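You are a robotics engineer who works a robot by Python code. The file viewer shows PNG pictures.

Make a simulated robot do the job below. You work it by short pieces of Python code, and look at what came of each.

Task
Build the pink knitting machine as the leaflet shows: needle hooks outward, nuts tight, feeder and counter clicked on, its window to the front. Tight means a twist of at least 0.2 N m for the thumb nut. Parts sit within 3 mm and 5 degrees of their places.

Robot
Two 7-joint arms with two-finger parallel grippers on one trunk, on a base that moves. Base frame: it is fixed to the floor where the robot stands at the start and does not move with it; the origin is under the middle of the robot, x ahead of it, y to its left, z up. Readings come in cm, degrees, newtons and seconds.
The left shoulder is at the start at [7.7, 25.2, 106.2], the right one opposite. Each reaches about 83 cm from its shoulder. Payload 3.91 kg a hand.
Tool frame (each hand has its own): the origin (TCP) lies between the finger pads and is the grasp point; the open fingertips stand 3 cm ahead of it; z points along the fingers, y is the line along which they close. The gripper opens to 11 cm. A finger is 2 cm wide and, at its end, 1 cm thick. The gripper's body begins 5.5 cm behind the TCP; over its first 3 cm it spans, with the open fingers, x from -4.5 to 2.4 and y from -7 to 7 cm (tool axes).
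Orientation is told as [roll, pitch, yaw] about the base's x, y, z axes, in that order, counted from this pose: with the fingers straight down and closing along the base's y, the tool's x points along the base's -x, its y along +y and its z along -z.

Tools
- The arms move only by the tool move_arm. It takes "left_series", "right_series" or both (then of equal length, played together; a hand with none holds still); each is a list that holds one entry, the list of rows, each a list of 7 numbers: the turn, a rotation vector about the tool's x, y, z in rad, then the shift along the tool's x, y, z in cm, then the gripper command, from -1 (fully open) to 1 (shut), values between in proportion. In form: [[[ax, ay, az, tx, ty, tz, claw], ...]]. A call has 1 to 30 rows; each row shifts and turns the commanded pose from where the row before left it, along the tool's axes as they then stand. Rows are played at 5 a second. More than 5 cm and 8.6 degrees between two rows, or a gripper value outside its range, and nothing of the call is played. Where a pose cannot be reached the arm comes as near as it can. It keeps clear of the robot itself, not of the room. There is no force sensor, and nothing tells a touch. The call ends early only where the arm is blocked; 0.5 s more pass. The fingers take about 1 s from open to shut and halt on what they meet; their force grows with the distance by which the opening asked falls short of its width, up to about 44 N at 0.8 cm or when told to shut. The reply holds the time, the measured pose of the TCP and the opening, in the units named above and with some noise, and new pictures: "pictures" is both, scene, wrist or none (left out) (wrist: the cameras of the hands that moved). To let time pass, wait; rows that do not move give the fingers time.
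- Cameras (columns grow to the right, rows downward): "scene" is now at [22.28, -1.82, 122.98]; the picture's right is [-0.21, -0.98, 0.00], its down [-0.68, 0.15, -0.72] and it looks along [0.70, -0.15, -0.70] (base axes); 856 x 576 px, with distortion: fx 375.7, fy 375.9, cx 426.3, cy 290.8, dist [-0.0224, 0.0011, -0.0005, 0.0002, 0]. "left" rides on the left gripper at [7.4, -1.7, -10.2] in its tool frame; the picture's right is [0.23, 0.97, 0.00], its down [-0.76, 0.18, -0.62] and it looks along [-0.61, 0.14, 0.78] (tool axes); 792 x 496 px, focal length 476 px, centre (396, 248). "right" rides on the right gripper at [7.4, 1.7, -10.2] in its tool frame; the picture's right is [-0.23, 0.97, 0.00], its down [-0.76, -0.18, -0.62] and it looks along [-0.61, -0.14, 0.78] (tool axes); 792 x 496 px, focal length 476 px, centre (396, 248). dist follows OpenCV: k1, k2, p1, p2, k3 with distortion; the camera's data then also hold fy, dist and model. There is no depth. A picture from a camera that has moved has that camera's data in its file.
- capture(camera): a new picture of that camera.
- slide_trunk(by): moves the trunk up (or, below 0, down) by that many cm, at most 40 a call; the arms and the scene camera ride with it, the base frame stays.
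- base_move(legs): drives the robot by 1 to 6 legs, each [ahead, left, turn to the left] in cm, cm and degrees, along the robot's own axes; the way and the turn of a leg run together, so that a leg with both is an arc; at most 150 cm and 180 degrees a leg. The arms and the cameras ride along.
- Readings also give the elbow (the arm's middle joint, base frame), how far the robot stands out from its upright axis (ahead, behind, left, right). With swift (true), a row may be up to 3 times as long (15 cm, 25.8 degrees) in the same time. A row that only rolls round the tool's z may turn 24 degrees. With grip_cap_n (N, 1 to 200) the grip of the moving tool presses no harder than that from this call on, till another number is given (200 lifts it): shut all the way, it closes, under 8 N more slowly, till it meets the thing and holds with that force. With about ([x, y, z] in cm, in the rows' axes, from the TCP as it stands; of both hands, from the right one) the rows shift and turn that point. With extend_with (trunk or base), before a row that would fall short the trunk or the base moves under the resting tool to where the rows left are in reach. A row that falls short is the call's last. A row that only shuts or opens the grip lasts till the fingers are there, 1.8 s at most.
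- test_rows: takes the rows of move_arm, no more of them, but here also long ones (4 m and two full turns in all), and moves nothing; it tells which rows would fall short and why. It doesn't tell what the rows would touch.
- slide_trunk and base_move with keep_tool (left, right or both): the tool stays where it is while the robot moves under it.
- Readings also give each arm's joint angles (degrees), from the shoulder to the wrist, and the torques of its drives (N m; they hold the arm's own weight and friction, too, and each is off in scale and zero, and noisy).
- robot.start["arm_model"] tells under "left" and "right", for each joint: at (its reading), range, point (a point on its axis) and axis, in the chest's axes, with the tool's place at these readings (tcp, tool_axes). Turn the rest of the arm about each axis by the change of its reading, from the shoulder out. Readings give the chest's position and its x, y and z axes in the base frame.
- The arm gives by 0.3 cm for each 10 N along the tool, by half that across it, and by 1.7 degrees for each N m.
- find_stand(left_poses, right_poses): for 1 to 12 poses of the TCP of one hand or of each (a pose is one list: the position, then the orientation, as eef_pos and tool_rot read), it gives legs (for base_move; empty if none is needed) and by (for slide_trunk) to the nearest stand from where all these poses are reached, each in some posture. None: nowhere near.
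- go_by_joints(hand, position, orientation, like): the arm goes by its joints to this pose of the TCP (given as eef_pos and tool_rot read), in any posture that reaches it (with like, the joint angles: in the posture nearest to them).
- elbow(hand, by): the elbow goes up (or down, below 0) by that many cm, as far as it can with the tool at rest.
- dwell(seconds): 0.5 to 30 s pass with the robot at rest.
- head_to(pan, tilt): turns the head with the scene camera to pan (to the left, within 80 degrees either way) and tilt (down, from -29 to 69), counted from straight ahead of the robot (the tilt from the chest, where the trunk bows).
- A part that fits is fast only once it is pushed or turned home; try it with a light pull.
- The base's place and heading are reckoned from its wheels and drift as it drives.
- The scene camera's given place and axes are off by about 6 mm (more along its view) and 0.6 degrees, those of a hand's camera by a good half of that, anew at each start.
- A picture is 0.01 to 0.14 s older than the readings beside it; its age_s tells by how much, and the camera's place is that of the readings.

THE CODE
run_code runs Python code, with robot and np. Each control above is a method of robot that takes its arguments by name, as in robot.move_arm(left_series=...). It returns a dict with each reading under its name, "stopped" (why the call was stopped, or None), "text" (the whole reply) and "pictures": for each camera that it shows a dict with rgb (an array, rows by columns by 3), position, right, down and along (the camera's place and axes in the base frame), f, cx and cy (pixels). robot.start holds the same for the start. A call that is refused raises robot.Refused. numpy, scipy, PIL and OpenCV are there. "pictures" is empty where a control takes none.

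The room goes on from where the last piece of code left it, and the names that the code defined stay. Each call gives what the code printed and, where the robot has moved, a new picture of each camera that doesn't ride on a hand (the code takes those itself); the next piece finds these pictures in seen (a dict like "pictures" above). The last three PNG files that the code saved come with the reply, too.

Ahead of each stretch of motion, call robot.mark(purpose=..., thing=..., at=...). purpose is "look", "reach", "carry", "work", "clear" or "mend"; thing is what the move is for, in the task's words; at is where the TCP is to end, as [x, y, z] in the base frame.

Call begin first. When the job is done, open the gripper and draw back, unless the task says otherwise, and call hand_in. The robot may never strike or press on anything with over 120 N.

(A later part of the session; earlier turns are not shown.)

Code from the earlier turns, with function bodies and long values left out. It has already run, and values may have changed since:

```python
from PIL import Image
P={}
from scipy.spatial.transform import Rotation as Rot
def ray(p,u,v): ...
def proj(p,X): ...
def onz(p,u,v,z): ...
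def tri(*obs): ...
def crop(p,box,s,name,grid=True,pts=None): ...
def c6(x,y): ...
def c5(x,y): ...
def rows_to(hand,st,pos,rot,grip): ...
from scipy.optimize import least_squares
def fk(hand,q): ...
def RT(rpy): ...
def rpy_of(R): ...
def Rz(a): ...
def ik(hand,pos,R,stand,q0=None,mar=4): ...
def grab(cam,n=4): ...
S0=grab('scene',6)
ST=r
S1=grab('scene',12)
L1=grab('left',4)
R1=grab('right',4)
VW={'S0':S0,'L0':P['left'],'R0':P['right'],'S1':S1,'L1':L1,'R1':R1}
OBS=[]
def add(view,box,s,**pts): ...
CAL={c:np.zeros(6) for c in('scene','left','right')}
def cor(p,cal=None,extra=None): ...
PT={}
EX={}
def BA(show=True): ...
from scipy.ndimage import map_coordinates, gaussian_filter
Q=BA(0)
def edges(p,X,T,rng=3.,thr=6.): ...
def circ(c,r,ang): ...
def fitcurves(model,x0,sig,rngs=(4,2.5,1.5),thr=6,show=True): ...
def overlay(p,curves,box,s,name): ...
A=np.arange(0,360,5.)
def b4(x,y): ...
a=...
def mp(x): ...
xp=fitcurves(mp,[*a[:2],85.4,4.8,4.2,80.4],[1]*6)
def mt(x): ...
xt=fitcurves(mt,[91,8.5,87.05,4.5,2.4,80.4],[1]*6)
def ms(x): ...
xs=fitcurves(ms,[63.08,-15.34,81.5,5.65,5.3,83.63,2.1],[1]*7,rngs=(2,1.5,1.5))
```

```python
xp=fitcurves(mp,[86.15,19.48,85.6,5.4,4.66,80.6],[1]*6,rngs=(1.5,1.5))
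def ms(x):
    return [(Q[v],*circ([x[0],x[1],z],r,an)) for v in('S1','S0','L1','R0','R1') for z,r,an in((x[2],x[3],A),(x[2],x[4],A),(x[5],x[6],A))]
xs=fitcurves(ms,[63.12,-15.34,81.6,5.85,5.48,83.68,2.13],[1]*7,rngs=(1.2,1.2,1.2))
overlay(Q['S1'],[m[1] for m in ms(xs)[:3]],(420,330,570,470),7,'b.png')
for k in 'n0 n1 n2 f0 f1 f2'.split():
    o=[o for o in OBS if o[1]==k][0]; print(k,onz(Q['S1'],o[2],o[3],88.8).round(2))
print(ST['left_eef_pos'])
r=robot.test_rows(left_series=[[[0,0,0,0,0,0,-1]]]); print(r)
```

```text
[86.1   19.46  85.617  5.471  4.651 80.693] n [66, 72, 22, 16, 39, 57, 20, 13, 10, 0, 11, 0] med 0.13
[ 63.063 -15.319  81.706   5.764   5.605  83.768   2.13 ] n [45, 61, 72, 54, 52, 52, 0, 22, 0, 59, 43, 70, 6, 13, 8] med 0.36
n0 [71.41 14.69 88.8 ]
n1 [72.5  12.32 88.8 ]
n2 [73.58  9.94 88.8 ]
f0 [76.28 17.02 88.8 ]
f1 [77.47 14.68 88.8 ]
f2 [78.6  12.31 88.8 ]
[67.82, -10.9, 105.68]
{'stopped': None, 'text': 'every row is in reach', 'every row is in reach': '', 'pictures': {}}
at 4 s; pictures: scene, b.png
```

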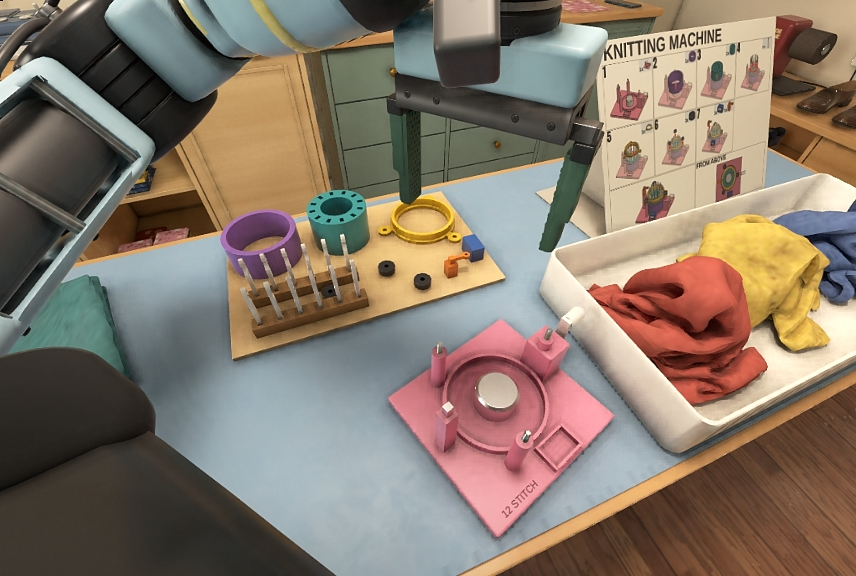

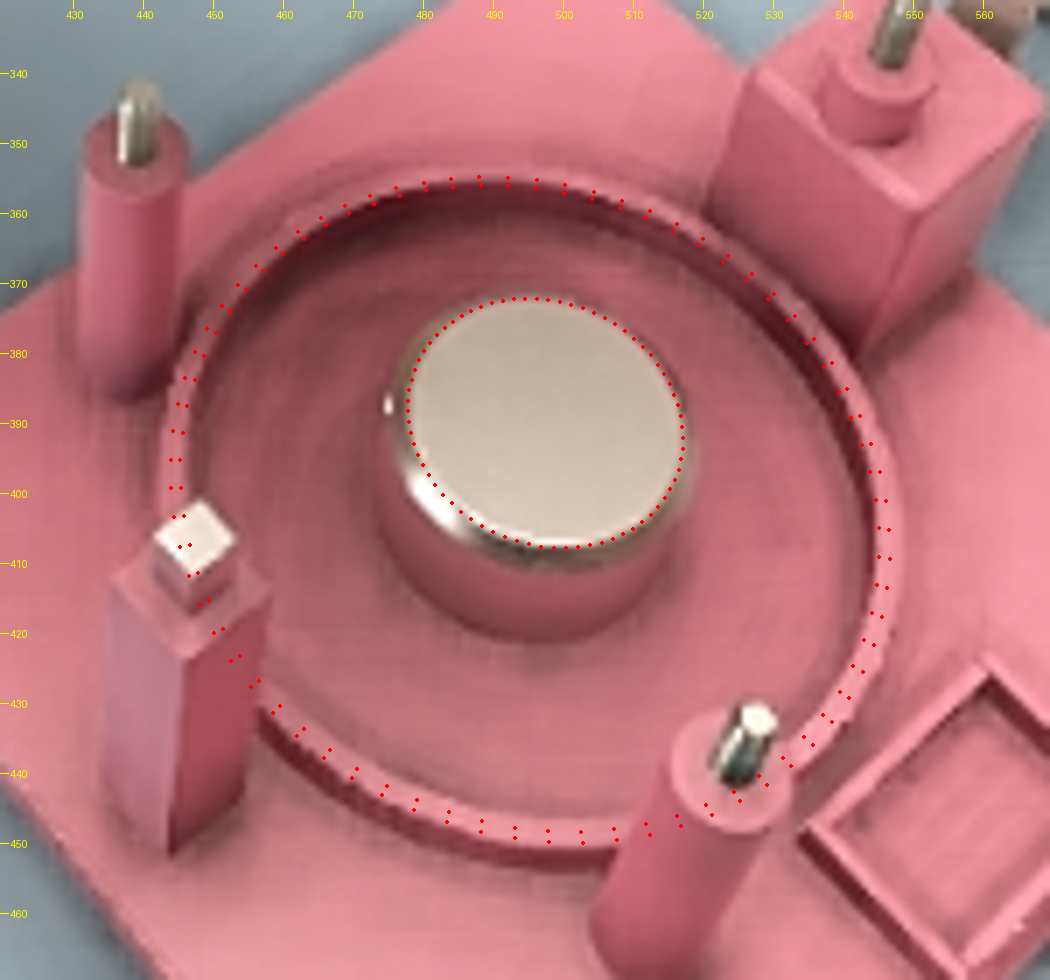

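```python
def gcmd(w): return float(np.clip(1-2*w/11,-1,1))
CUR={'left':dict(pose=np.r_[ST['left_eef_pos'],ST['left_tool_rot']],g=-1.),'right':dict(pose=np.r_[ST['right_eef_pos'],ST['right_tool_rot']],g=-1.)}
def mkrows(hand,wps,smooth=3):
    """wps: list of (pose6, grip or None, vmax)"""
    cur=np.r_[CUR[hand]['pose'],CUR[hand]['g']]; seq=[cur]
    for w in wps:
        pose,g,v=w[:3]; a=seq[-1]; b=np.r_[pose,a[6] if g is None else g]
        ang=np.linalg.norm(b[3:6]-a[3:6]); d=np.linalg.norm(b[:3]-a[:3])
        n=max(1,int(np.ceil(max(d/v,ang/8.3)-1e-6)),w[3] if len(w)>3 else 1)
        seq+=[a+(b-a)*k/n for k in range(1,n+1)]
    seq=np.array(seq)
    if smooth>1:
        pad=np.vstack([seq[:1]]*(smooth-1)+[seq]+[seq[-1:]]*(smooth-1))
        seq=np.array([pad[i:i+smooth].mean(0) for i in range(len(pad)-smooth+1)])
    rows=[]
    for a,b in zip(seq[:-1],seq[1:]):
        Ra,Rb=RT(a[3:6]),RT(b[3:6])
        rows.append([*Rot.from_matrix(Ra.T@Rb).as_rotvec(),*(Ra.T@(b[:3]-a[:3])),float(np.clip(b[6],-1,1))])
    return [[float(x) for x in r] for r in rows],seq[-1]
def rep(hand,r):
    c=CUR[hand]['pose']; m=np.r_[r[hand+'_eef_pos'],r[hand+'_tool_rot']]; e=m-c; e[3:]=(e[3:]+180)%360-180
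    print(f"t={r['time']} {hand} {m.tolist()} err {e.round(2).tolist()} w {r[hand+'_grip_width']} q {r[hand+'_joint angles']} tq {r[hand+'_joint torques']}", 'STOP '+str(r['stopped']) if r['stopped'] else '')
    return e
def go(hand,wps,smooth=3,test=False,**kw):
    global ST
    rows,end=mkrows(hand,wps,smooth)
    if test:
        print(len(rows),robot.test_rows(**{hand+'_series':[rows[:30]]})['text']); return
    for i in range(0,len(rows),30):
        r=robot.move_arm(**{hand+'_series':[rows[i:i+30]]},**kw); ST=r
        if r['stopped']: print(r['text']); break
    CUR[hand]=dict(pose=end[:6],g=float(end[6])); r['err']=rep(hand,r); return r
def pose(p,yaw,z=None): return np.array([p[0],p[1],p[2] if z is None else z,0,0,yaw],float)
def dirv(a): return np.array([np.cos(np.radians(a)),np.sin(np.radians(a)),0])
gp=np.array([86.1,19.46,0])+5.06*dirv(-102)
wp=[(pose(gp,-12,94.5),gcmd(3.6),4.5)]
go('left',wp+[(pose(gp,-12,86.5),None,2)],test=True)
robot.mark(purpose='reach',thing='purple ring',at=[float(gp[0]),float(gp[1]),86.5])
r=go('left',[(pose(gp-np.array([4,6,0]),-15,100),gcmd(4.5),4.5)]+wp)
L2=grab('left'); S2=grab('scene'); Image.fromarray(L2['rgb']).save('a.png')
```

```text
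14 every row is in reach
t=6.1 left [85.12, 14.57, 94.25, -0.3, -0.2, -12.4] err [0.07, 0.06, -0.25, -0.3, -0.2, -0.4] w 3.59 q [128.2, 70.9, -85.4, 98.2, -86.4, 99.4, -138.6] tq [13.13, -1.02, 8.22, 0.21, -0.08, -0.05, -0.01]
at 6 s; pictures: scene, a.png
```

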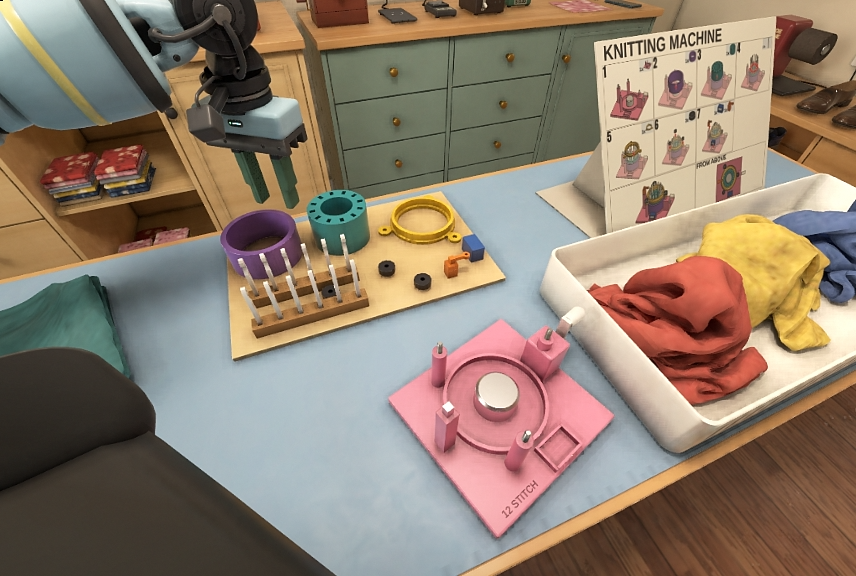

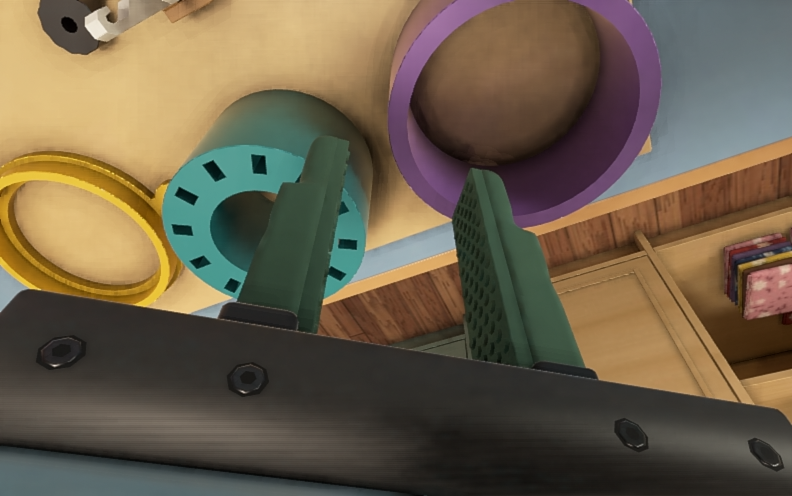

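```python
for i in range(5):
    p=robot.capture(camera='left')['pictures']['left']; print(p['position'],p['right'],p['along'],p['age_s'])
def mount(p,st,hand='left'):
    R=RT(st[hand+'_tool_rot']); t=np.array(st[hand+'_eef_pos'])
    return (R.T@(p['position']-t)).round(3),(R.T@np.stack([p['right'],p['down'],p['along']],1)).T.round(4)
print(mount(L2,ST)); print(mount(P['left'],robot.start)); print(mount(L1,{'left_tool_rot':[.1,.1,-26],'left_eef_pos':[67.82,-10.9,105.68]}))
print(S2['position'],S1['position'],S2['along'],S1['along'])
crop(L2,(0,0,400,320),3,'a.png',pts=proj(cor(L2),np.array([PT[k] for k in ['nutB','f5','earL']+['s%d'%i for i in range(7)]])))
crop(L2,(20,0,220,70),6,'b.png')
```

```text
[ 77.51  14.39 104.39] [-0.013   0.9999 -0.0064] [ 0.6238  0.003  -0.7816] 0.035
[ 77.51  14.39 104.39] [-0.013   0.9999 -0.0064] [ 0.6238  0.003  -0.7816] 0.035
[ 77.51  14.39 104.39] [-0.013   0.9999 -0.0064] [ 0.6238  0.003  -0.7816] 0.035
[ 77.51  14.39 104.39] [-0.013   0.9999 -0.0064] [ 0.6238  0.003  -0.7816] 0.035
[ 77.51  14.39 104.39] [-0.013   0.9999 -0.0064] [ 0.6238  0.003  -0.7816] 0.035
(array([  7.358,  -1.863, -10.156]), array([[ 2.274e-01,  9.738e-01,  5.000e-04],
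       [-7.624e-01,  1.783e-01, -6.221e-01],
       [-6.059e-01,  1.410e-01,  7.830e-01]]))
(array([  7.27,  -1.81, -10.  ]), array([[ 0.227 ,  0.9739,  0.    ],
       [-0.7617,  0.1775, -0.6232],
       [-0.6069,  0.1414,  0.7821]]))
(array([ 7.441, -1.757, -9.91 ]), array([[ 0.2259,  0.9742,  0.0034],
       [-0.7606,  0.1785, -0.6241],
       [-0.6086,  0.1384,  0.7813]]))
[ 41.9   -8.9  122.43] [ 41.89  -8.91 122.44] [ 0.6685  0.0472 -0.7423] [ 0.6685  0.0471 -0.7422]
at 6 s; pictures: a.png, b.png
```

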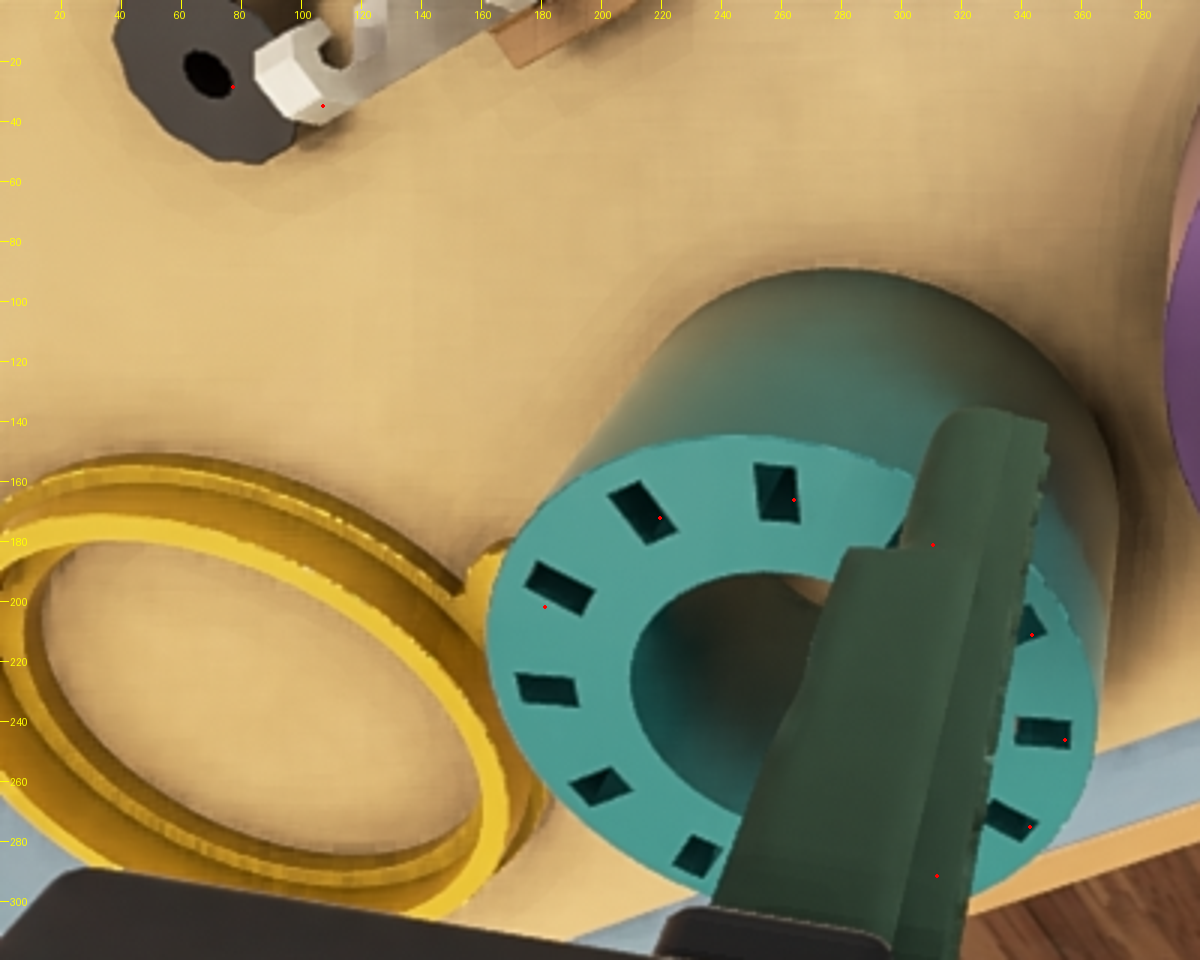

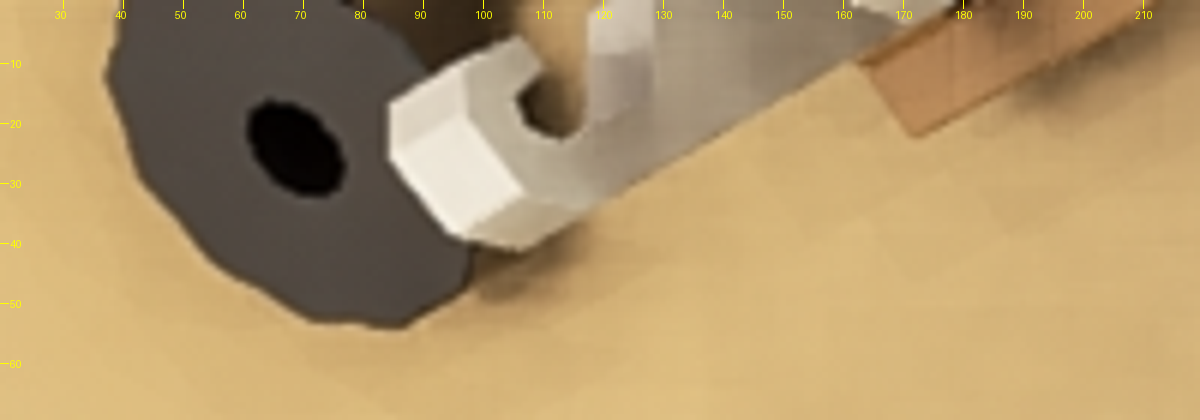

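```python
MR=np.array([[0.227,0.9739,0.],[-0.7617,0.1775,-0.6232],[-0.6069,0.1414,0.7821]]).T; U_,_,V_=np.linalg.svd(MR); MR=U_@V_
MT=np.array([7.37,-1.72,-10.2])
def tcp(p):
    A=np.stack([p['right'],p['down'],p['along']],1); U,_,Vt=np.linalg.svd(A); R=U@Vt@MR.T
    return p['position']-R@MT,R
def tcp6(p,near=None):
    t,R=tcp(p); e=rpy_of(R); near=CUR['left']['pose'][5] if near is None else near
    e[2]=near+(e[2]-near+180)%360-180; return np.r_[t,e]
print(tcp6(L1,-26).round(2),tcp6(L2).round(2))
from scipy import ndimage as ndi
def blob(p,u,v,r,ch=1):
    x0,y0=int(round(u))-r,int(round(v))-r
    if x0<0 or y0<0: return None
    w=p['rgb'][y0:y0+2*r+1,x0:x0+2*r+1,ch].astype(float)
    if w.shape!=(2*r+1,2*r+1): return None
    bg=np.median(np.r_[w[0],w[-1],w[:,0],w[:,-1]]); lo=w.min()
    lab,n=ndi.label(w<(bg+lo)/2); 
    if n==0: return None
    cs=ndi.center_of_mass(lab>0,lab,range(1,n+1)); k=np.argmin([np.hypot(c[0]-r,c[1]-r) for c in cs])+1
    m=ndi.binary_dilation(lab==k,iterations=2); dk=np.percentile(w[lab==k],70) if (lab==k).sum()>40 else lo
    a=np.clip((bg-w)/(bg-dk),0,1)*m; a[a<.1]=0; cy,cx=ndi.center_of_mass(a); return x0+cx,y0+cy
VW['L2']=L2
add('L2',(0,0),3,s0=(644,512),s1=(777,493),s4=(1043,732),s5=(1011,821),s11=(560,588),s10=(547,689),s9=(601,786),s8=(697,857),nutB=(208,74))
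add('L2',(20,0),6,f5=(457,178))
import re
for i,o in enumerate(OBS):
    if re.fullmatch(r's\d+',o[1]) and not(o[0]=='L2' and o[1]=='s5'):
        b=blob(VW[o[0]],o[2],o[3],{'S0':3,'S1':4,'L1':9,'L2':16}[o[0]])
        if np.hypot(b[0]-o[2],b[1]-o[3])<1: OBS[i]=(o[0],o[1],*b)
        else: print('far',o,b)
PRI=dict(sr=.007,st=np.array([.45,.45,1.2]),er=.0004,et=.015)
def BA(show=True):
    from scipy.sparse import lil_matrix
    from collections import Counter
    cnt=Counter(o[1] for o in OBS)
    names=sorted(k for k in cnt if cnt[k]>1); obs=[o for o in OBS if cnt[o[1]]>1]
    vs=sorted({o[0] for o in obs}); cams=['scene','left','right']
    X0=[PT[k] if k in PT else tri(*[(cor(VW[o[0]]),o[2],o[3]) for o in obs if o[1]==k])[0] for k in names]
    x0=np.r_[np.concatenate([CAL[c] for c in cams]),np.zeros(3),np.zeros(6*len(vs)),np.ravel(X0)]
    byv={v:([names.index(o[1]) for o in obs if o[0]==v],np.array([o[2:] for o in obs if o[0]==v])) for v in vs}
    def views(x):
        out={}
        for i,v in enumerate(vs):
            p=VW[v]; q=cor(p,x[6*cams.index(p['cam']):][:6],x[21+6*i:27+6*i])
            if v in('S0','L0','R0'):
                W=Rz(x[20]); q.update(position=W@q['position']+[x[18],x[19],0],right=W@q['right'],down=W@q['down'],along=W@q['along'])
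            out[v]=q
        return out
    def f(x):
        X=x[21+6*len(vs):].reshape(-1,3); Q=views(x)
        r=[((proj(Q[v],X[byv[v][0]])-byv[v][1])/0.4).ravel() for v in vs]
        r+=[x[0:3]/PRI['sr'],x[3:6]/PRI['st'],x[6:9]/.004,x[9:12]/.3,x[12:15]/.004,x[15:18]/.3,x[18:21]/[1,1,1]]
        e=x[21:21+6*len(vs)].reshape(-1,6); r+=[(e[:,:3]/PRI['er']).ravel(),(e[:,3:]/PRI['et']).ravel()]
        return np.concatenate(r)
    s=least_squares(f,x0,loss='soft_l1',f_scale=2.5,x_scale='jac',max_nfev=25); x=s.x
    for i,c in enumerate(cams): CAL[c]=x[6*i:6*i+6]
    X=x[21+6*len(vs):].reshape(-1,3); Q=views(x)
    C=np.linalg.pinv(s.jac.T@s.jac); sd=np.sqrt(np.diag(C))
    for i,v in enumerate(vs): EX[v]=x[21+6*i:27+6*i]
    for i,k in enumerate(names): PT[k]=X[i]
    if show:
        for i,c in enumerate(cams): print(c,np.degrees(CAL[c][:3]).round(2),CAL[c][3:].round(2),'sd',np.degrees(sd[6*i:6*i+3]).round(2),sd[6*i+3:6*i+6].round(2))
        print('odo',x[18:21].round(2))
        for v in vs:
            e=proj(Q[v],X[byv[v][0]])-byv[v][1]; print(v,'rms',np.sqrt((e**2).mean()).round(2),np.degrees(EX[v][:3]).round(2),EX[v][3:].round(2),[(names[j],e[m].round(1).tolist()) for m,j in enumerate(byv[v][0]) if np.abs(e[m]).max()>1.2])
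        if show>1:
            for i,k in enumerate(names): print(k,X[i].round(2),sd[21+6*len(vs)+3*i:][:3].round(2))
    return Q
Q=BA(2)
def mp(x):
    return [(Q[v],*circ([x[0],x[1],z],r,an)) for v in('S1','L2') for z,r,an in((x[2],x[3],A),(x[2],x[4],A),(x[5],x[4],np.arange(-50,70,5.)))]
xp=fitcurves(mp,xp,[1]*6,rngs=(8,4,2,1.5))
overlay(Q['L2'],[m[1] for m in mp(xp)[3:]],(370,0,680,240),4,'a.png')
```

```text
[ 6.774e+01 -1.095e+01  1.054e+02 -7.000e-02 -1.000e-02 -2.607e+01] [ 85.09  14.43  94.2   -0.35  -0.13 -12.38]
scene [0.44 0.4  0.24] [-0.03  0.2   1.69] sd [0.11 0.15 0.1 ] [0.14 0.18 0.18]
left [-0.11 -0.27 -0.28] [-0.29 -0.03  0.  ] sd [0.11 0.11 0.1 ] [0.14 0.17 0.2 ]
right [ 0.09  0.05 -0.22] [ 0.   -0.19 -0.39] sd [0.15 0.17 0.13] [0.18 0.19 0.19]
odo [-0.19  0.1   0.28]
L0 rms 0.15 [-0.01 -0.   -0.01] [ 0. -0.  0.] []
L1 rms 0.14 [ 0.   -0.    0.01] [ 0.  0. -0.] []
L2 rms 0.02 [-0. -0.  0.] [ 0.  0. -0.] []
R0 rms 0.22 [ 0.01 -0.    0.01] [-0.  0.  0.] []
R1 rms 0.52 [-0.    0.01 -0.  ] [-0. -0. -0.] [('gFR', [-0.1, -1.2])]
S0 rms 0.29 [ 0. -0.  0.] [-0.  0. -0.] []
S1 rms 0.25 [-0.  0. -0.] [ 0. -0. -0.] []
cBL [62.73 -3.22 80.74] [0.18 0.11 0.32]
cBR [ 75.03 -16.98  81.15] [0.19 0.13 0.29]
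cFL [ 49.6  -14.91  81.09] [0.11 0.1  0.29]
cFR [ 62.1  -28.7   80.99] [0.16 0.13 0.29]
earL [92.63  1.33 81.49] [0.5  0.16 0.42]
earR [ 91.58 -10.47  81.52] [0.3  0.14 0.33]
eye [ 84.52 -12.08  83.95] [0.24 0.13 0.3 ]
f3 [79.24  9.55 89.08] [0.21 0.17 0.29]
f4 [80.41  7.24 89.04] [0.22 0.16 0.3 ]
f5 [81.46  4.86 89.12] [0.14 0.12 0.23]
f5b [81.23  4.82 82.84] [0.25 0.17 0.36]
gBL [ 68.17 -18.76  86.02] [0.16 0.12 0.26]
gBR [ 70.42 -21.15  85.97] [0.17 0.13 0.26]
gFL [ 65.77 -20.96  86.04] [0.15 0.12 0.26]
gFR [ 67.85 -23.38  86.07] [0.16 0.13 0.26]
hub [ 62.87 -15.37  83.85] [0.17 0.11 0.29]
kFL [ 88.85 -11.57  83.75] [0.4  0.14 0.43]
kFR [ 90.27 -13.52  83.2 ] [0.44 0.15 0.46]
kNL [ 85.75 -13.    83.72] [0.34 0.14 0.4 ]
kNR [ 86.72 -14.91  83.59] [0.36 0.14 0.41]
n2b [73.21  9.69 82.62] [0.17 0.15 0.29]
n3b [74.23  7.29 82.78] [0.18 0.15 0.3 ]
n4 [75.76  5.1  88.85] [0.19 0.15 0.29]
n4b [75.32  4.87 82.78] [0.19 0.15 0.31]
n5 [76.97  2.74 88.75] [0.2  0.14 0.29]
n5b [76.27  2.47 82.95] [0.19 0.14 0.31]
nutA [80.67 -5.9  82.33] [0.2  0.13 0.28]
nutB [83.04 -0.36 82.32] [0.14 0.13 0.23]
s0 [87.33  6.53 87.25] [0.16 0.13 0.24]
s1 [87.    8.42 87.23] [0.16 0.13 0.24]
s10 [90.43  4.37 87.2 ] [0.17 0.14 0.24]
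s11 [88.59  5.05 87.23] [0.16 0.13 0.24]
s2 [87.67 10.24 87.23] [0.21 0.15 0.27]
s3 [89.13 11.47 87.24] [0.22 0.16 0.27]
s4 [91.04 11.82 87.23] [0.18 0.13 0.25]
s5 [92.89 11.2  87.2 ] [0.19 0.13 0.25]
s6 [93.96  9.63 87.35] [0.25 0.16 0.28]
s8 [93.77  5.97 87.24] [0.19 0.14 0.25]
s9 [92.3   4.73 87.23] [0.18 0.14 0.25]
sq [57.86 -9.85 89.71] [0.14 0.11 0.26]
sqfoot [56.9  -9.8  81.31] [0.14 0.1  0.28]
studB [65.02 -8.86 88.96] [0.18 0.11 0.27]
studF [ 56.21 -16.81  89.01] [0.15 0.12 0.29]
studR [ 67.44 -20.41  89.07] [0.16 0.13 0.26]
tBR [106.11  -7.6   80.74] [0.52 0.17 0.42]
tFL [66.74 17.06 80.57] [0.2  0.16 0.31]
tFR [ 83.45 -18.31  80.48] [0.25 0.14 0.32]
[85.6   19.035 85.909  5.413  4.631 81.039] n [62, 72, 18, 50, 59, 11] med 0.16
at 6 s; pictures: a.png
```

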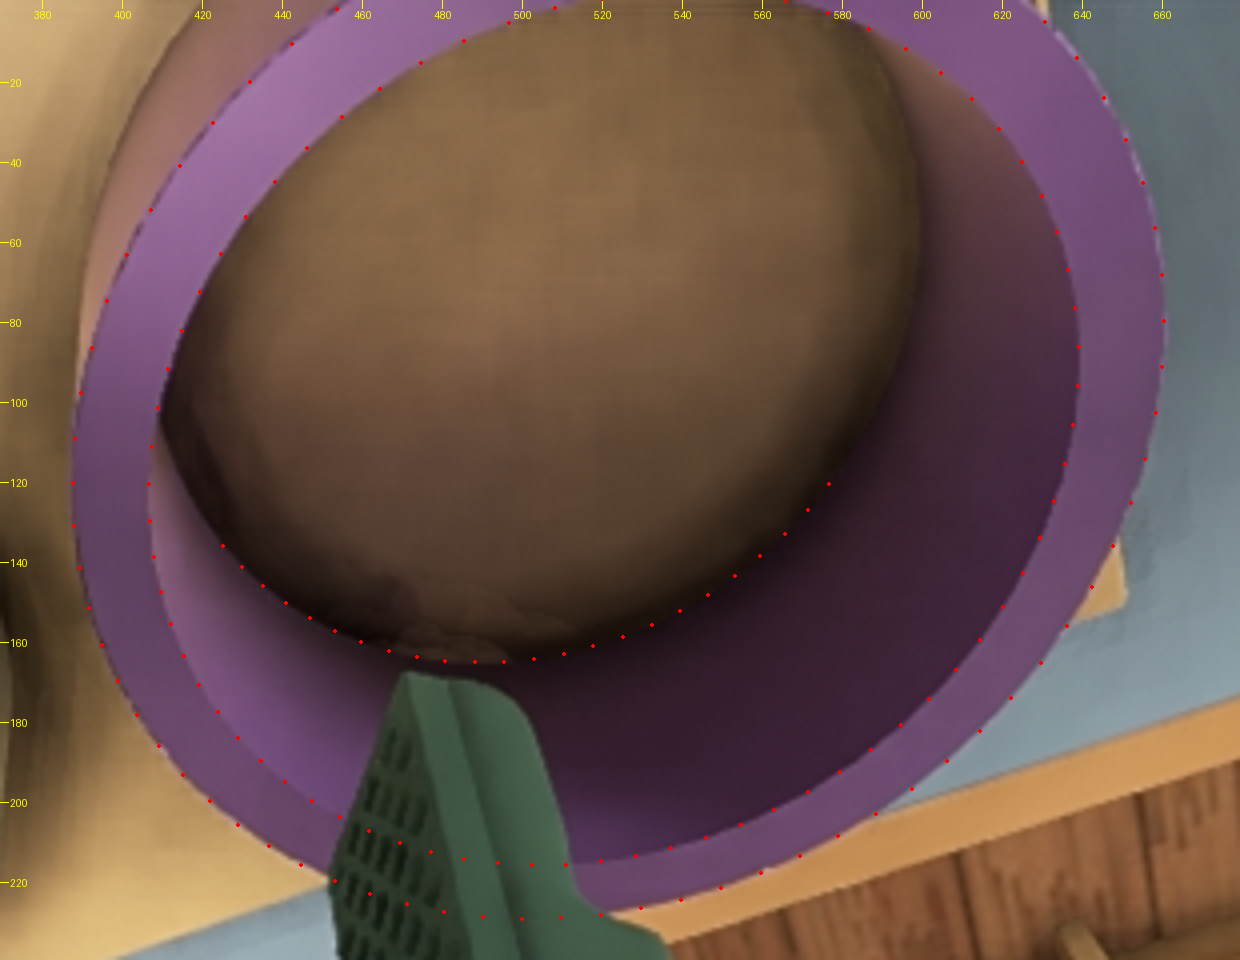

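```python
def tproj(X,cal=None):
    p=dict(position=MT,right=MR[:,0],down=MR[:,1],along=MR[:,2],f=475.6,cx=396.,cy=248.,cam='left')
    return proj(cor(p,cal),np.array(X,float))
def tips(w): return [[sx,sy*w/2,3] for sy in(-1,1) for sx in(1,-1)]
print(tproj(tips(10.99)).round(1),tproj(tips(3.59)).round(1))
crop(L2,(300,125,520,245),6,'a.png',pts=tproj(tips(3.59)))
crop(P['left'],(160,95,260,195),8,'b.png',pts=tproj(tips(10.99)))
crop(P['left'],(540,175,640,275),8,'c.png',pts=tproj(tips(10.99)))
```

```text
[[230.9 106.4]
 [229.9 166.5]
 [582.7 183.2]
 [555.6 232.1]] [[357.7 134.1]
 [346.7 190. ]
 [472.4 159.1]
 [452.9 211.4]]
at 6 s; pictures: a.png, b.png, c.png
```

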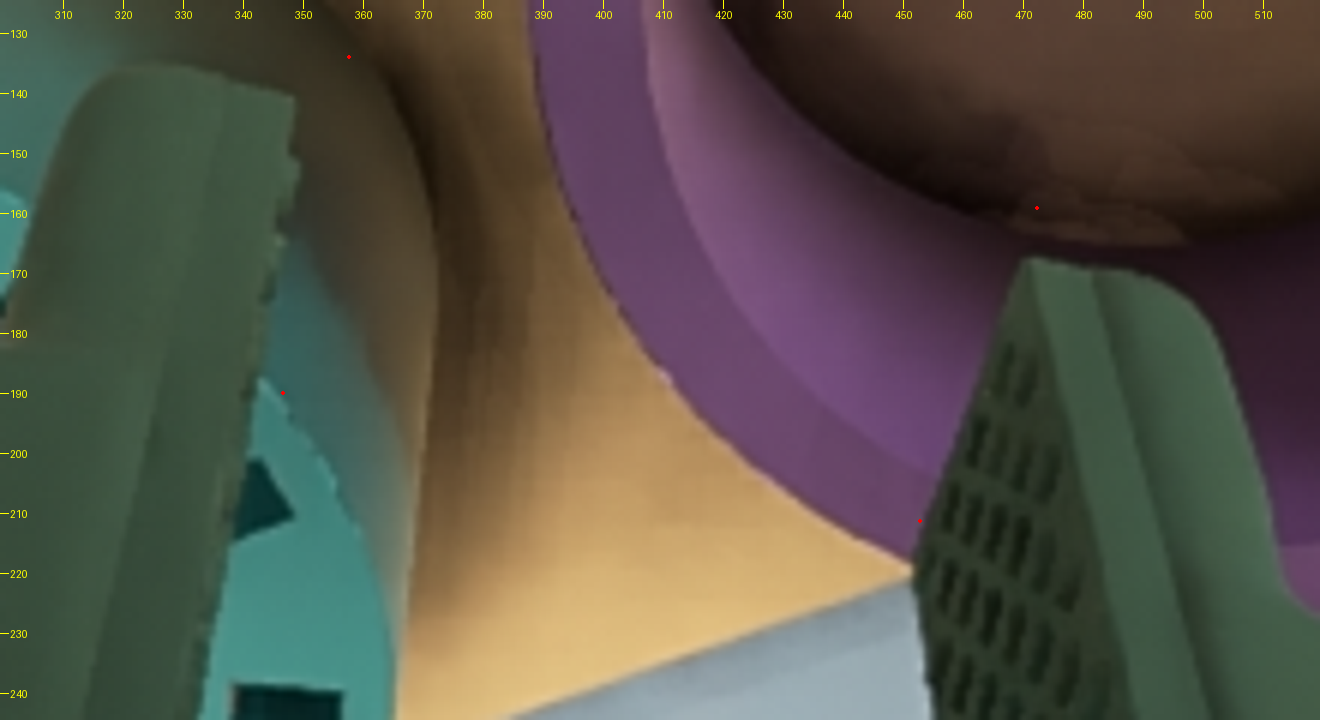

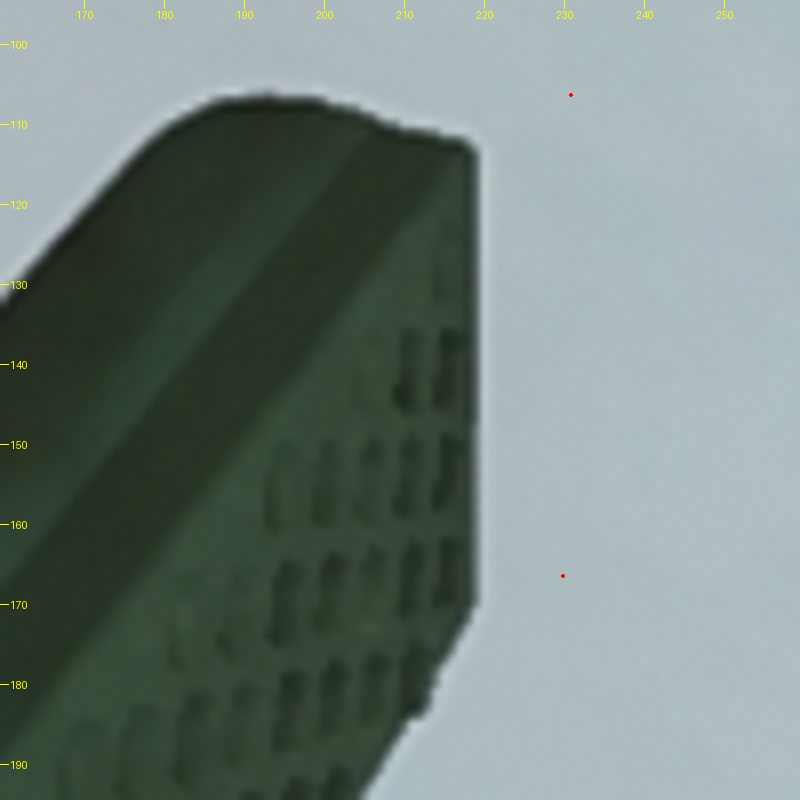

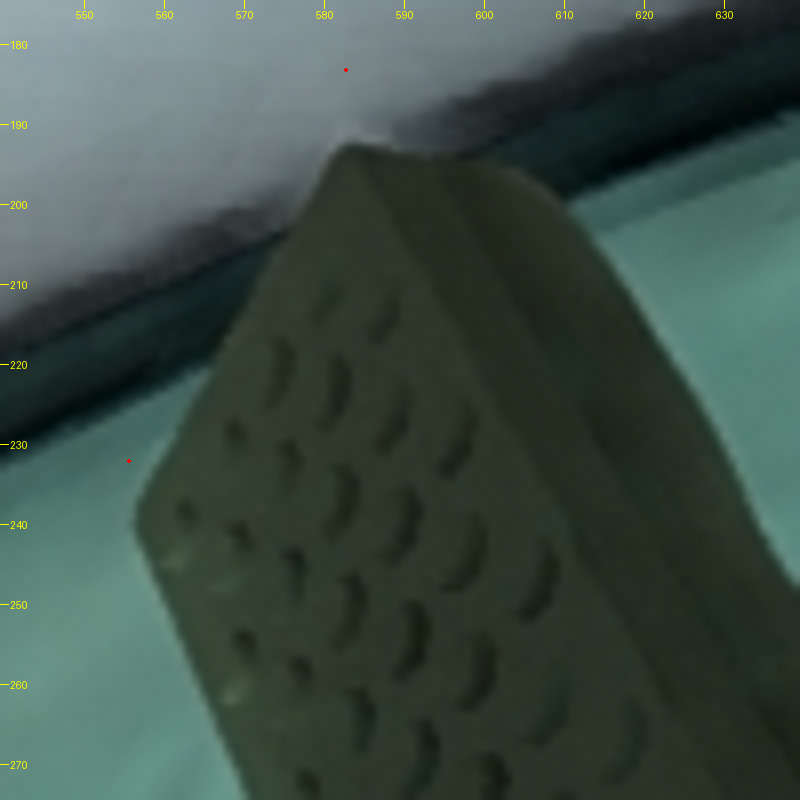

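```python
FING=[(1,-1,10.99,219.2,111.5),(-1,-1,10.99,219.2,171.5),(1,1,10.99,582.8,191.),(-1,1,10.99,555.7,239.3),(1,-1,3.59,349,140.3),(1,1,3.59,470.6,166.8),(-1,1,3.59,451,219)]
FP=np.array([1.,0,3])
def fres(cal,fp):
    X=[[sx*fp[0],sy*(w/2+fp[1]),fp[2]] for sx,sy,w,u,v in FING]
    return (tproj(X,cal)-np.array([f[3:] for f in FING])).ravel()
def BA(show=True):
    from collections import Counter
    global FP
    cnt=Counter(o[1] for o in OBS)
    names=sorted(k for k in cnt if cnt[k]>1); obs=[o for o in OBS if cnt[o[1]]>1]
    vs=sorted({o[0] for o in obs}); cams=['scene','left','right']; N=24
    X0=[PT[k] if k in PT else tri(*[(cor(VW[o[0]]),o[2],o[3]) for o in obs if o[1]==k])[0] for k in names]
    x0=np.r_[np.concatenate([CAL[c] for c in cams]),np.zeros(3),FP,np.zeros(6*len(vs)),np.ravel(X0)]
    byv={v:([names.index(o[1]) for o in obs if o[0]==v],np.array([o[2:] for o in obs if o[0]==v])) for v in vs}
    lite={v:{k:VW[v][k] for k in VW[v] if k not in('rgb','sm','st')} for v in vs}
    def views(x,src=lite):
        out={}
        for i,v in enumerate(vs):
            p=src[v]; q=cor(p,x[6*cams.index(p['cam']):][:6],x[N+6*i:N+6+6*i])
            if v in('S0','L0','R0'):
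                W=Rz(x[20]); q.update(position=W@q['position']+[x[18],x[19],0],right=W@q['right'],down=W@q['down'],along=W@q['along'])
            out[v]=q
        return out
    def f(x):
        X=x[N+6*len(vs):].reshape(-1,3); Q=views(x)
        r=[((proj(Q[v],X[byv[v][0]])-byv[v][1])/(0.6 if v[1:] in('0','1') else .35)).ravel() for v in vs]
        r+=[x[0:3]/PRI['sr'],x[3:6]/PRI['st'],x[6:9]/.004,x[9:12]/.3,x[12:15]/.004,x[15:18]/.3,x[18:21]/[1,1,1]]
        r+=[fres(x[6:12],x[21:24])/.7,(x[21:24]-[1,0,3])/[.1,.15,.15]]
        e=x[N:N+6*len(vs)].reshape(-1,6); r+=[(e[:,:3]/PRI['er']).ravel(),(e[:,3:]/PRI['et']).ravel()]
        return np.concatenate(r)
    s=least_squares(f,x0,loss='soft_l1',f_scale=2.5,x_scale='jac',max_nfev=15); x=s.x
    for i,c in enumerate(cams): CAL[c]=x[6*i:6*i+6]
    FP=x[21:24]
    X=x[N+6*len(vs):].reshape(-1,3); Q=views(x,VW)
    C=np.linalg.pinv(s.jac.T@s.jac); sd=np.sqrt(np.diag(C))
    for i,v in enumerate(vs): EX[v]=x[N+6*i:N+6+6*i]
    for i,k in enumerate(names): PT[k]=X[i]
    if show:
        for i,c in enumerate(cams): print(c,np.degrees(CAL[c][:3]).round(2),CAL[c][3:].round(2),'sd',np.degrees(sd[6*i:6*i+3]).round(2),sd[6*i+3:6*i+6].round(2))
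        print('odo',x[18:21].round(2),'finger',FP.round(2),fres(CAL['left'],FP).round(1))
        for v in vs:
            e=proj(Q[v],X[byv[v][0]])-byv[v][1]; print(v,'rms',np.sqrt((e**2).mean()).round(2),np.degrees(EX[v][:3]).round(2),EX[v][3:].round(2),[(names[j],e[m].round(1).tolist()) for m,j in enumerate(byv[v][0]) if np.abs(e[m]).max()>1.2])
        if show>1:
            for i,k in enumerate(names): print(k,X[i].round(2),sd[N+6*len(vs)+3*i:][:3].round(2))
    return Q
Q=BA(1)
xp=fitcurves(mp,xp,[1]*6,rngs=(8,4,2,1.5))
print(PT['hub'],PT['s0'])
```

```text
scene [0.39 0.3  0.19] [-0.08  0.3   1.86] sd [0.14 0.17 0.1 ] [0.15 0.15 0.12]
left [-0.16 -0.25 -0.39] [-0.14 -0.2   0.17] sd [0.12 0.12 0.07] [0.04 0.09 0.12]
right [ 0.1   0.11 -0.3 ] [ 0.09 -0.32 -0.21] sd [0.17 0.18 0.14] [0.17 0.18 0.15]
odo [-0.2   0.07  0.29] finger [0.99 0.07 2.87] [ 0.1  0.3 -0.1  0.3  0.1  0.  -0.1  0.1 -0.  -0.2  0.1 -0.2  0.1 -0.6]
L0 rms 0.21 [-0. -0. -0.] [ 0. -0.  0.] []
L1 rms 0.15 [-0. -0.  0.] [ 0. -0.  0.] []
L2 rms 0.01 [0. 0. 0.] [-0.  0. -0.] []
R0 rms 0.23 [ 0. -0.  0.] [0. 0. 0.] []
R1 rms 0.51 [-0.    0.01 -0.  ] [-0. -0. -0.] [('gFR', [-0.1, -1.2])]
S0 rms 0.29 [0. 0. 0.] [-0.  0. -0.] []
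S1 rms 0.24 [-0. -0. -0.] [0. 0. 0.] []
[85.561 19.182 85.69   5.404  4.625 80.83 ] n [61, 72, 18, 51, 59, 11] med 0.15
[ 62.89878652 -15.25795214  83.62074827] [87.31169401  6.68509892 87.02151312]
at 6 s; pictures: none, as the robot has not moved
```

```python
t0,Rt0=tcp(L1); c0=np.array([67.82,-10.9,105.68]); Rc0=RT([.1,.1,-26])
D=Rt0@Rc0.T; c=CUR['left']['pose']
CUR['left']['pose']=np.r_[t0+D@(c[:3]-c0),rpy_of(D@RT(c[3:]))]
def look(name=None,n=3):
    p=grab('left',n); e=tcp6(p)-CUR['left']['pose']; print('true',tcp6(p).round(2).tolist(),'err',e.round(2).tolist())
    if name: VW[name]=p
    return p
def rep(hand,r):
    print(f"t={r['time']} {hand} {r[hand+'_eef_pos']} {r[hand+'_tool_rot']} w {r[hand+'_grip_width']} q {r[hand+'_joint angles']} tq {r[hand+'_joint torques']}", 'STOP '+str(r['stopped']) if r['stopped'] else '')
def grip(hand,w,n=1,**kw):
    global ST
    g=gcmd(w); r=robot.move_arm(**{hand+'_series':[[[0,0,0,0,0,0,g]]*n]},**kw); CUR[hand]['g']=g; ST=r; rep(hand,r); return r
def mark(purpose,thing,p): robot.mark(purpose=purpose,thing=thing,at=[round(float(x),2) for x in p[:3]])
look()
gp=np.array([xp[0],xp[1],86.35])+4.96*dirv(-102)
mark('reach','purple ring',gp)
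go('left',[(pose(gp,-12,89.5),None,2.5),(pose(gp,-12),None,1.5)])
L3=look()
grip('left',0,grip_cap_n=30)
L4=look()
Image.fromarray(np.vstack([L3['rgb'],L4['rgb']])).save('a.png')
```

```text
true [85.09, 14.43, 94.2, -0.35, -0.13, -12.38] err [0.08, 0.02, 0.06, -0.15, -0.06, -0.31]
time: 8.3
left_eef_pos: [84.94, 14.31, 89.9]
left_tool_rot: [-2.4, -2.2, -11.6]
left_grip_width: 3.5
left_joint angles: [121.3, 73.3, -85.5, 101.0, -89.1, 90.6, -137.9]
left_joint torques: [10.54, 0.19, 6.02, 0.01, -0.07, 0.42, -0.07]
left_elbow: [63.96, 38.21, 106.63]
right_eef_pos: [45.1, -39.51, 112.58]
right_tool_rot: [0.0, 0.0, -26.0]
right_grip_width: 10.99
right_joint angles: [145.1, 48.0, -69.5, 116.4, -56.6, 114.6, -101.2]
right_joint torques: [11.46, -1.4, 6.51, -2.68, 0.01, 0.01, -0.1]
right_elbow: [26.85, -59.58, 117.29]
left joints allow a turn about the tool's z of: [30.0, -310.0]
trunk travel left (down, up): [-33.1, 18.4]
robot x, y, heading: [21.47, -3.06, -26.0]
stands out: [53.9, 31.1, 62.8, 55.3]
chest position: [26.49, -5.94, 107.69]
chest axes: [[0.7625, -0.3722, -0.5292], [0.4388, 0.8986, 0.0003], [0.4754, -0.2325, 0.8485]]
head pan, tilt: [30.1, 47.9]
stopped in row 7 (left hand): the arm was blocked; the commanded pose is now the measured one
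t=8.3 left [84.94, 14.31, 89.9] [-2.4, -2.2, -11.6] w 3.5 q [121.3, 73.3, -85.5, 101.0, -89.1, 90.6, -137.9] tq [10.54, 0.19, 6.02, 0.01, -0.07, 0.42, -0.07] STOP stopped in row 7 (left hand): the arm was blocked; the commanded pose is now the measured one
true [85.03, 14.32, 89.85, -2.36, -2.22, -11.6] err [0.51, -0.01, 3.5, -2.36, -2.22, 0.4]
t=9.7 left [84.86, 14.45, 89.96] [-1.8, -2.3, -11.8] w 0.11 q [121.4, 73.2, -85.4, 101.3, -89.6, 91.1, -137.6] tq [11.27, 0.16, 6.85, 0.14, -0.16, 0.02, -0.02] 
true [84.89, 14.37, 89.9, -1.86, -2.37, -11.71] err [0.36, 0.04, 3.55, -1.86, -2.37, 0.29]
at 10 s; pictures: scene, a.png
```

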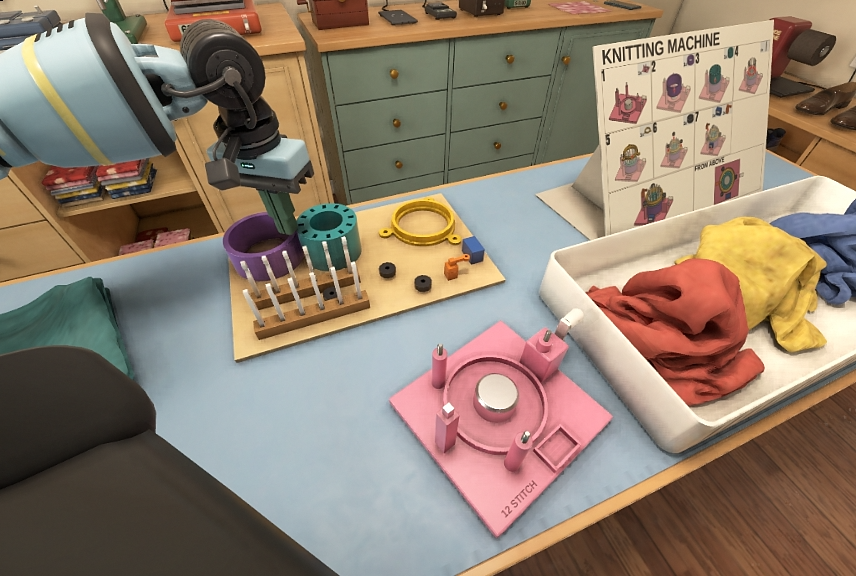

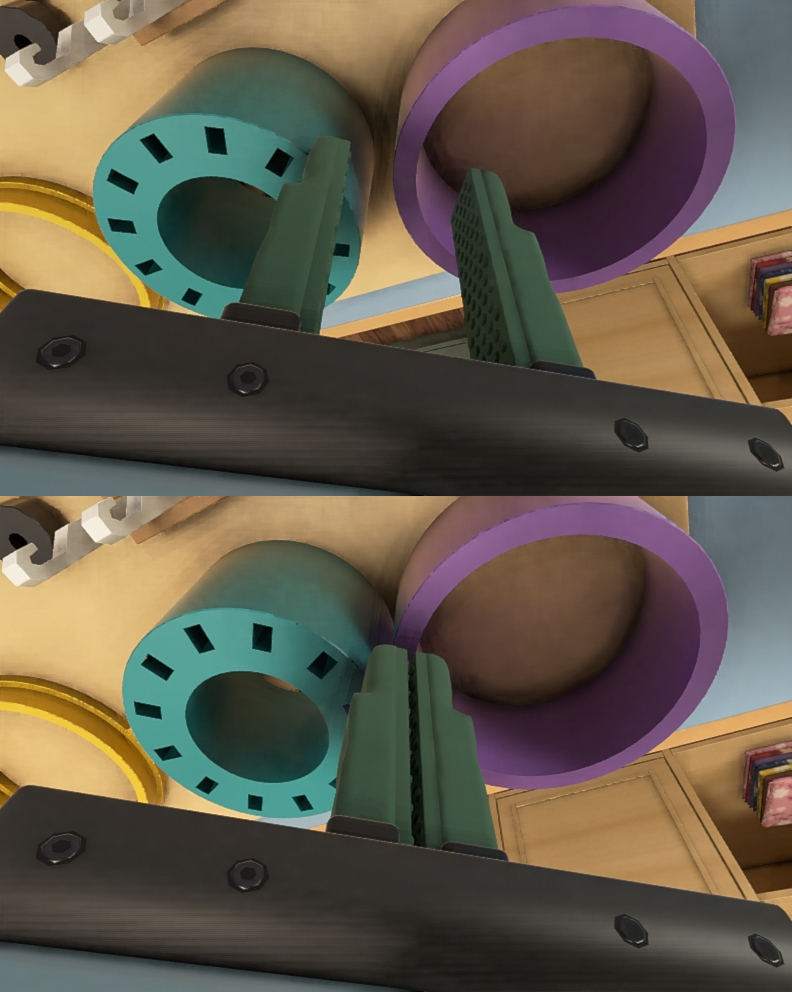

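```python
S3=grab('scene')
print(S3['position'],S3['along'])
for nm,p,uv in (('L2',L2,(262,228)),('L3',L3,(228,218)),('L4',L4,(256,228))):
    q=cor(p); c=onz(q,*uv,87.02)
    x=fitcurves(lambda x:[(q,*circ([x[0],x[1],x[2]],r,A)) for r in(4.53,2.45)],[c[0],c[1],87.02],[1,1,.3],rngs=(10,6,3,1.5))
    x=fitcurves(lambda x:[(q,*circ([x[0],x[1],x[2]],r,A)) for r in(5.404,4.625)],[85.56,19.18,85.69],[1,1,.3],rngs=(10,6,3,1.5))
crop(S3,(190,130,390,300),6,'a.png')
crop(L3,(200,60,480,300),4,'b.png')
```

```text
[ 41.74  -8.86 122.97] [ 0.6687  0.0473 -0.7421]
[90.644  8.281 87.072] n [60, 38] med 0.31
[85.56  19.182 85.694] n [50, 59] med 0.14
[86.815  8.463 87.162] n [8, 6] med 0.24
[85.638 19.198 85.672] n [61, 63] med 0.16
[87.442  9.322 87.069] n [49, 72] med 0.28
[85.581 19.173 85.655] n [49, 59] med 0.22
at 10 s; pictures: a.png, b.png
```

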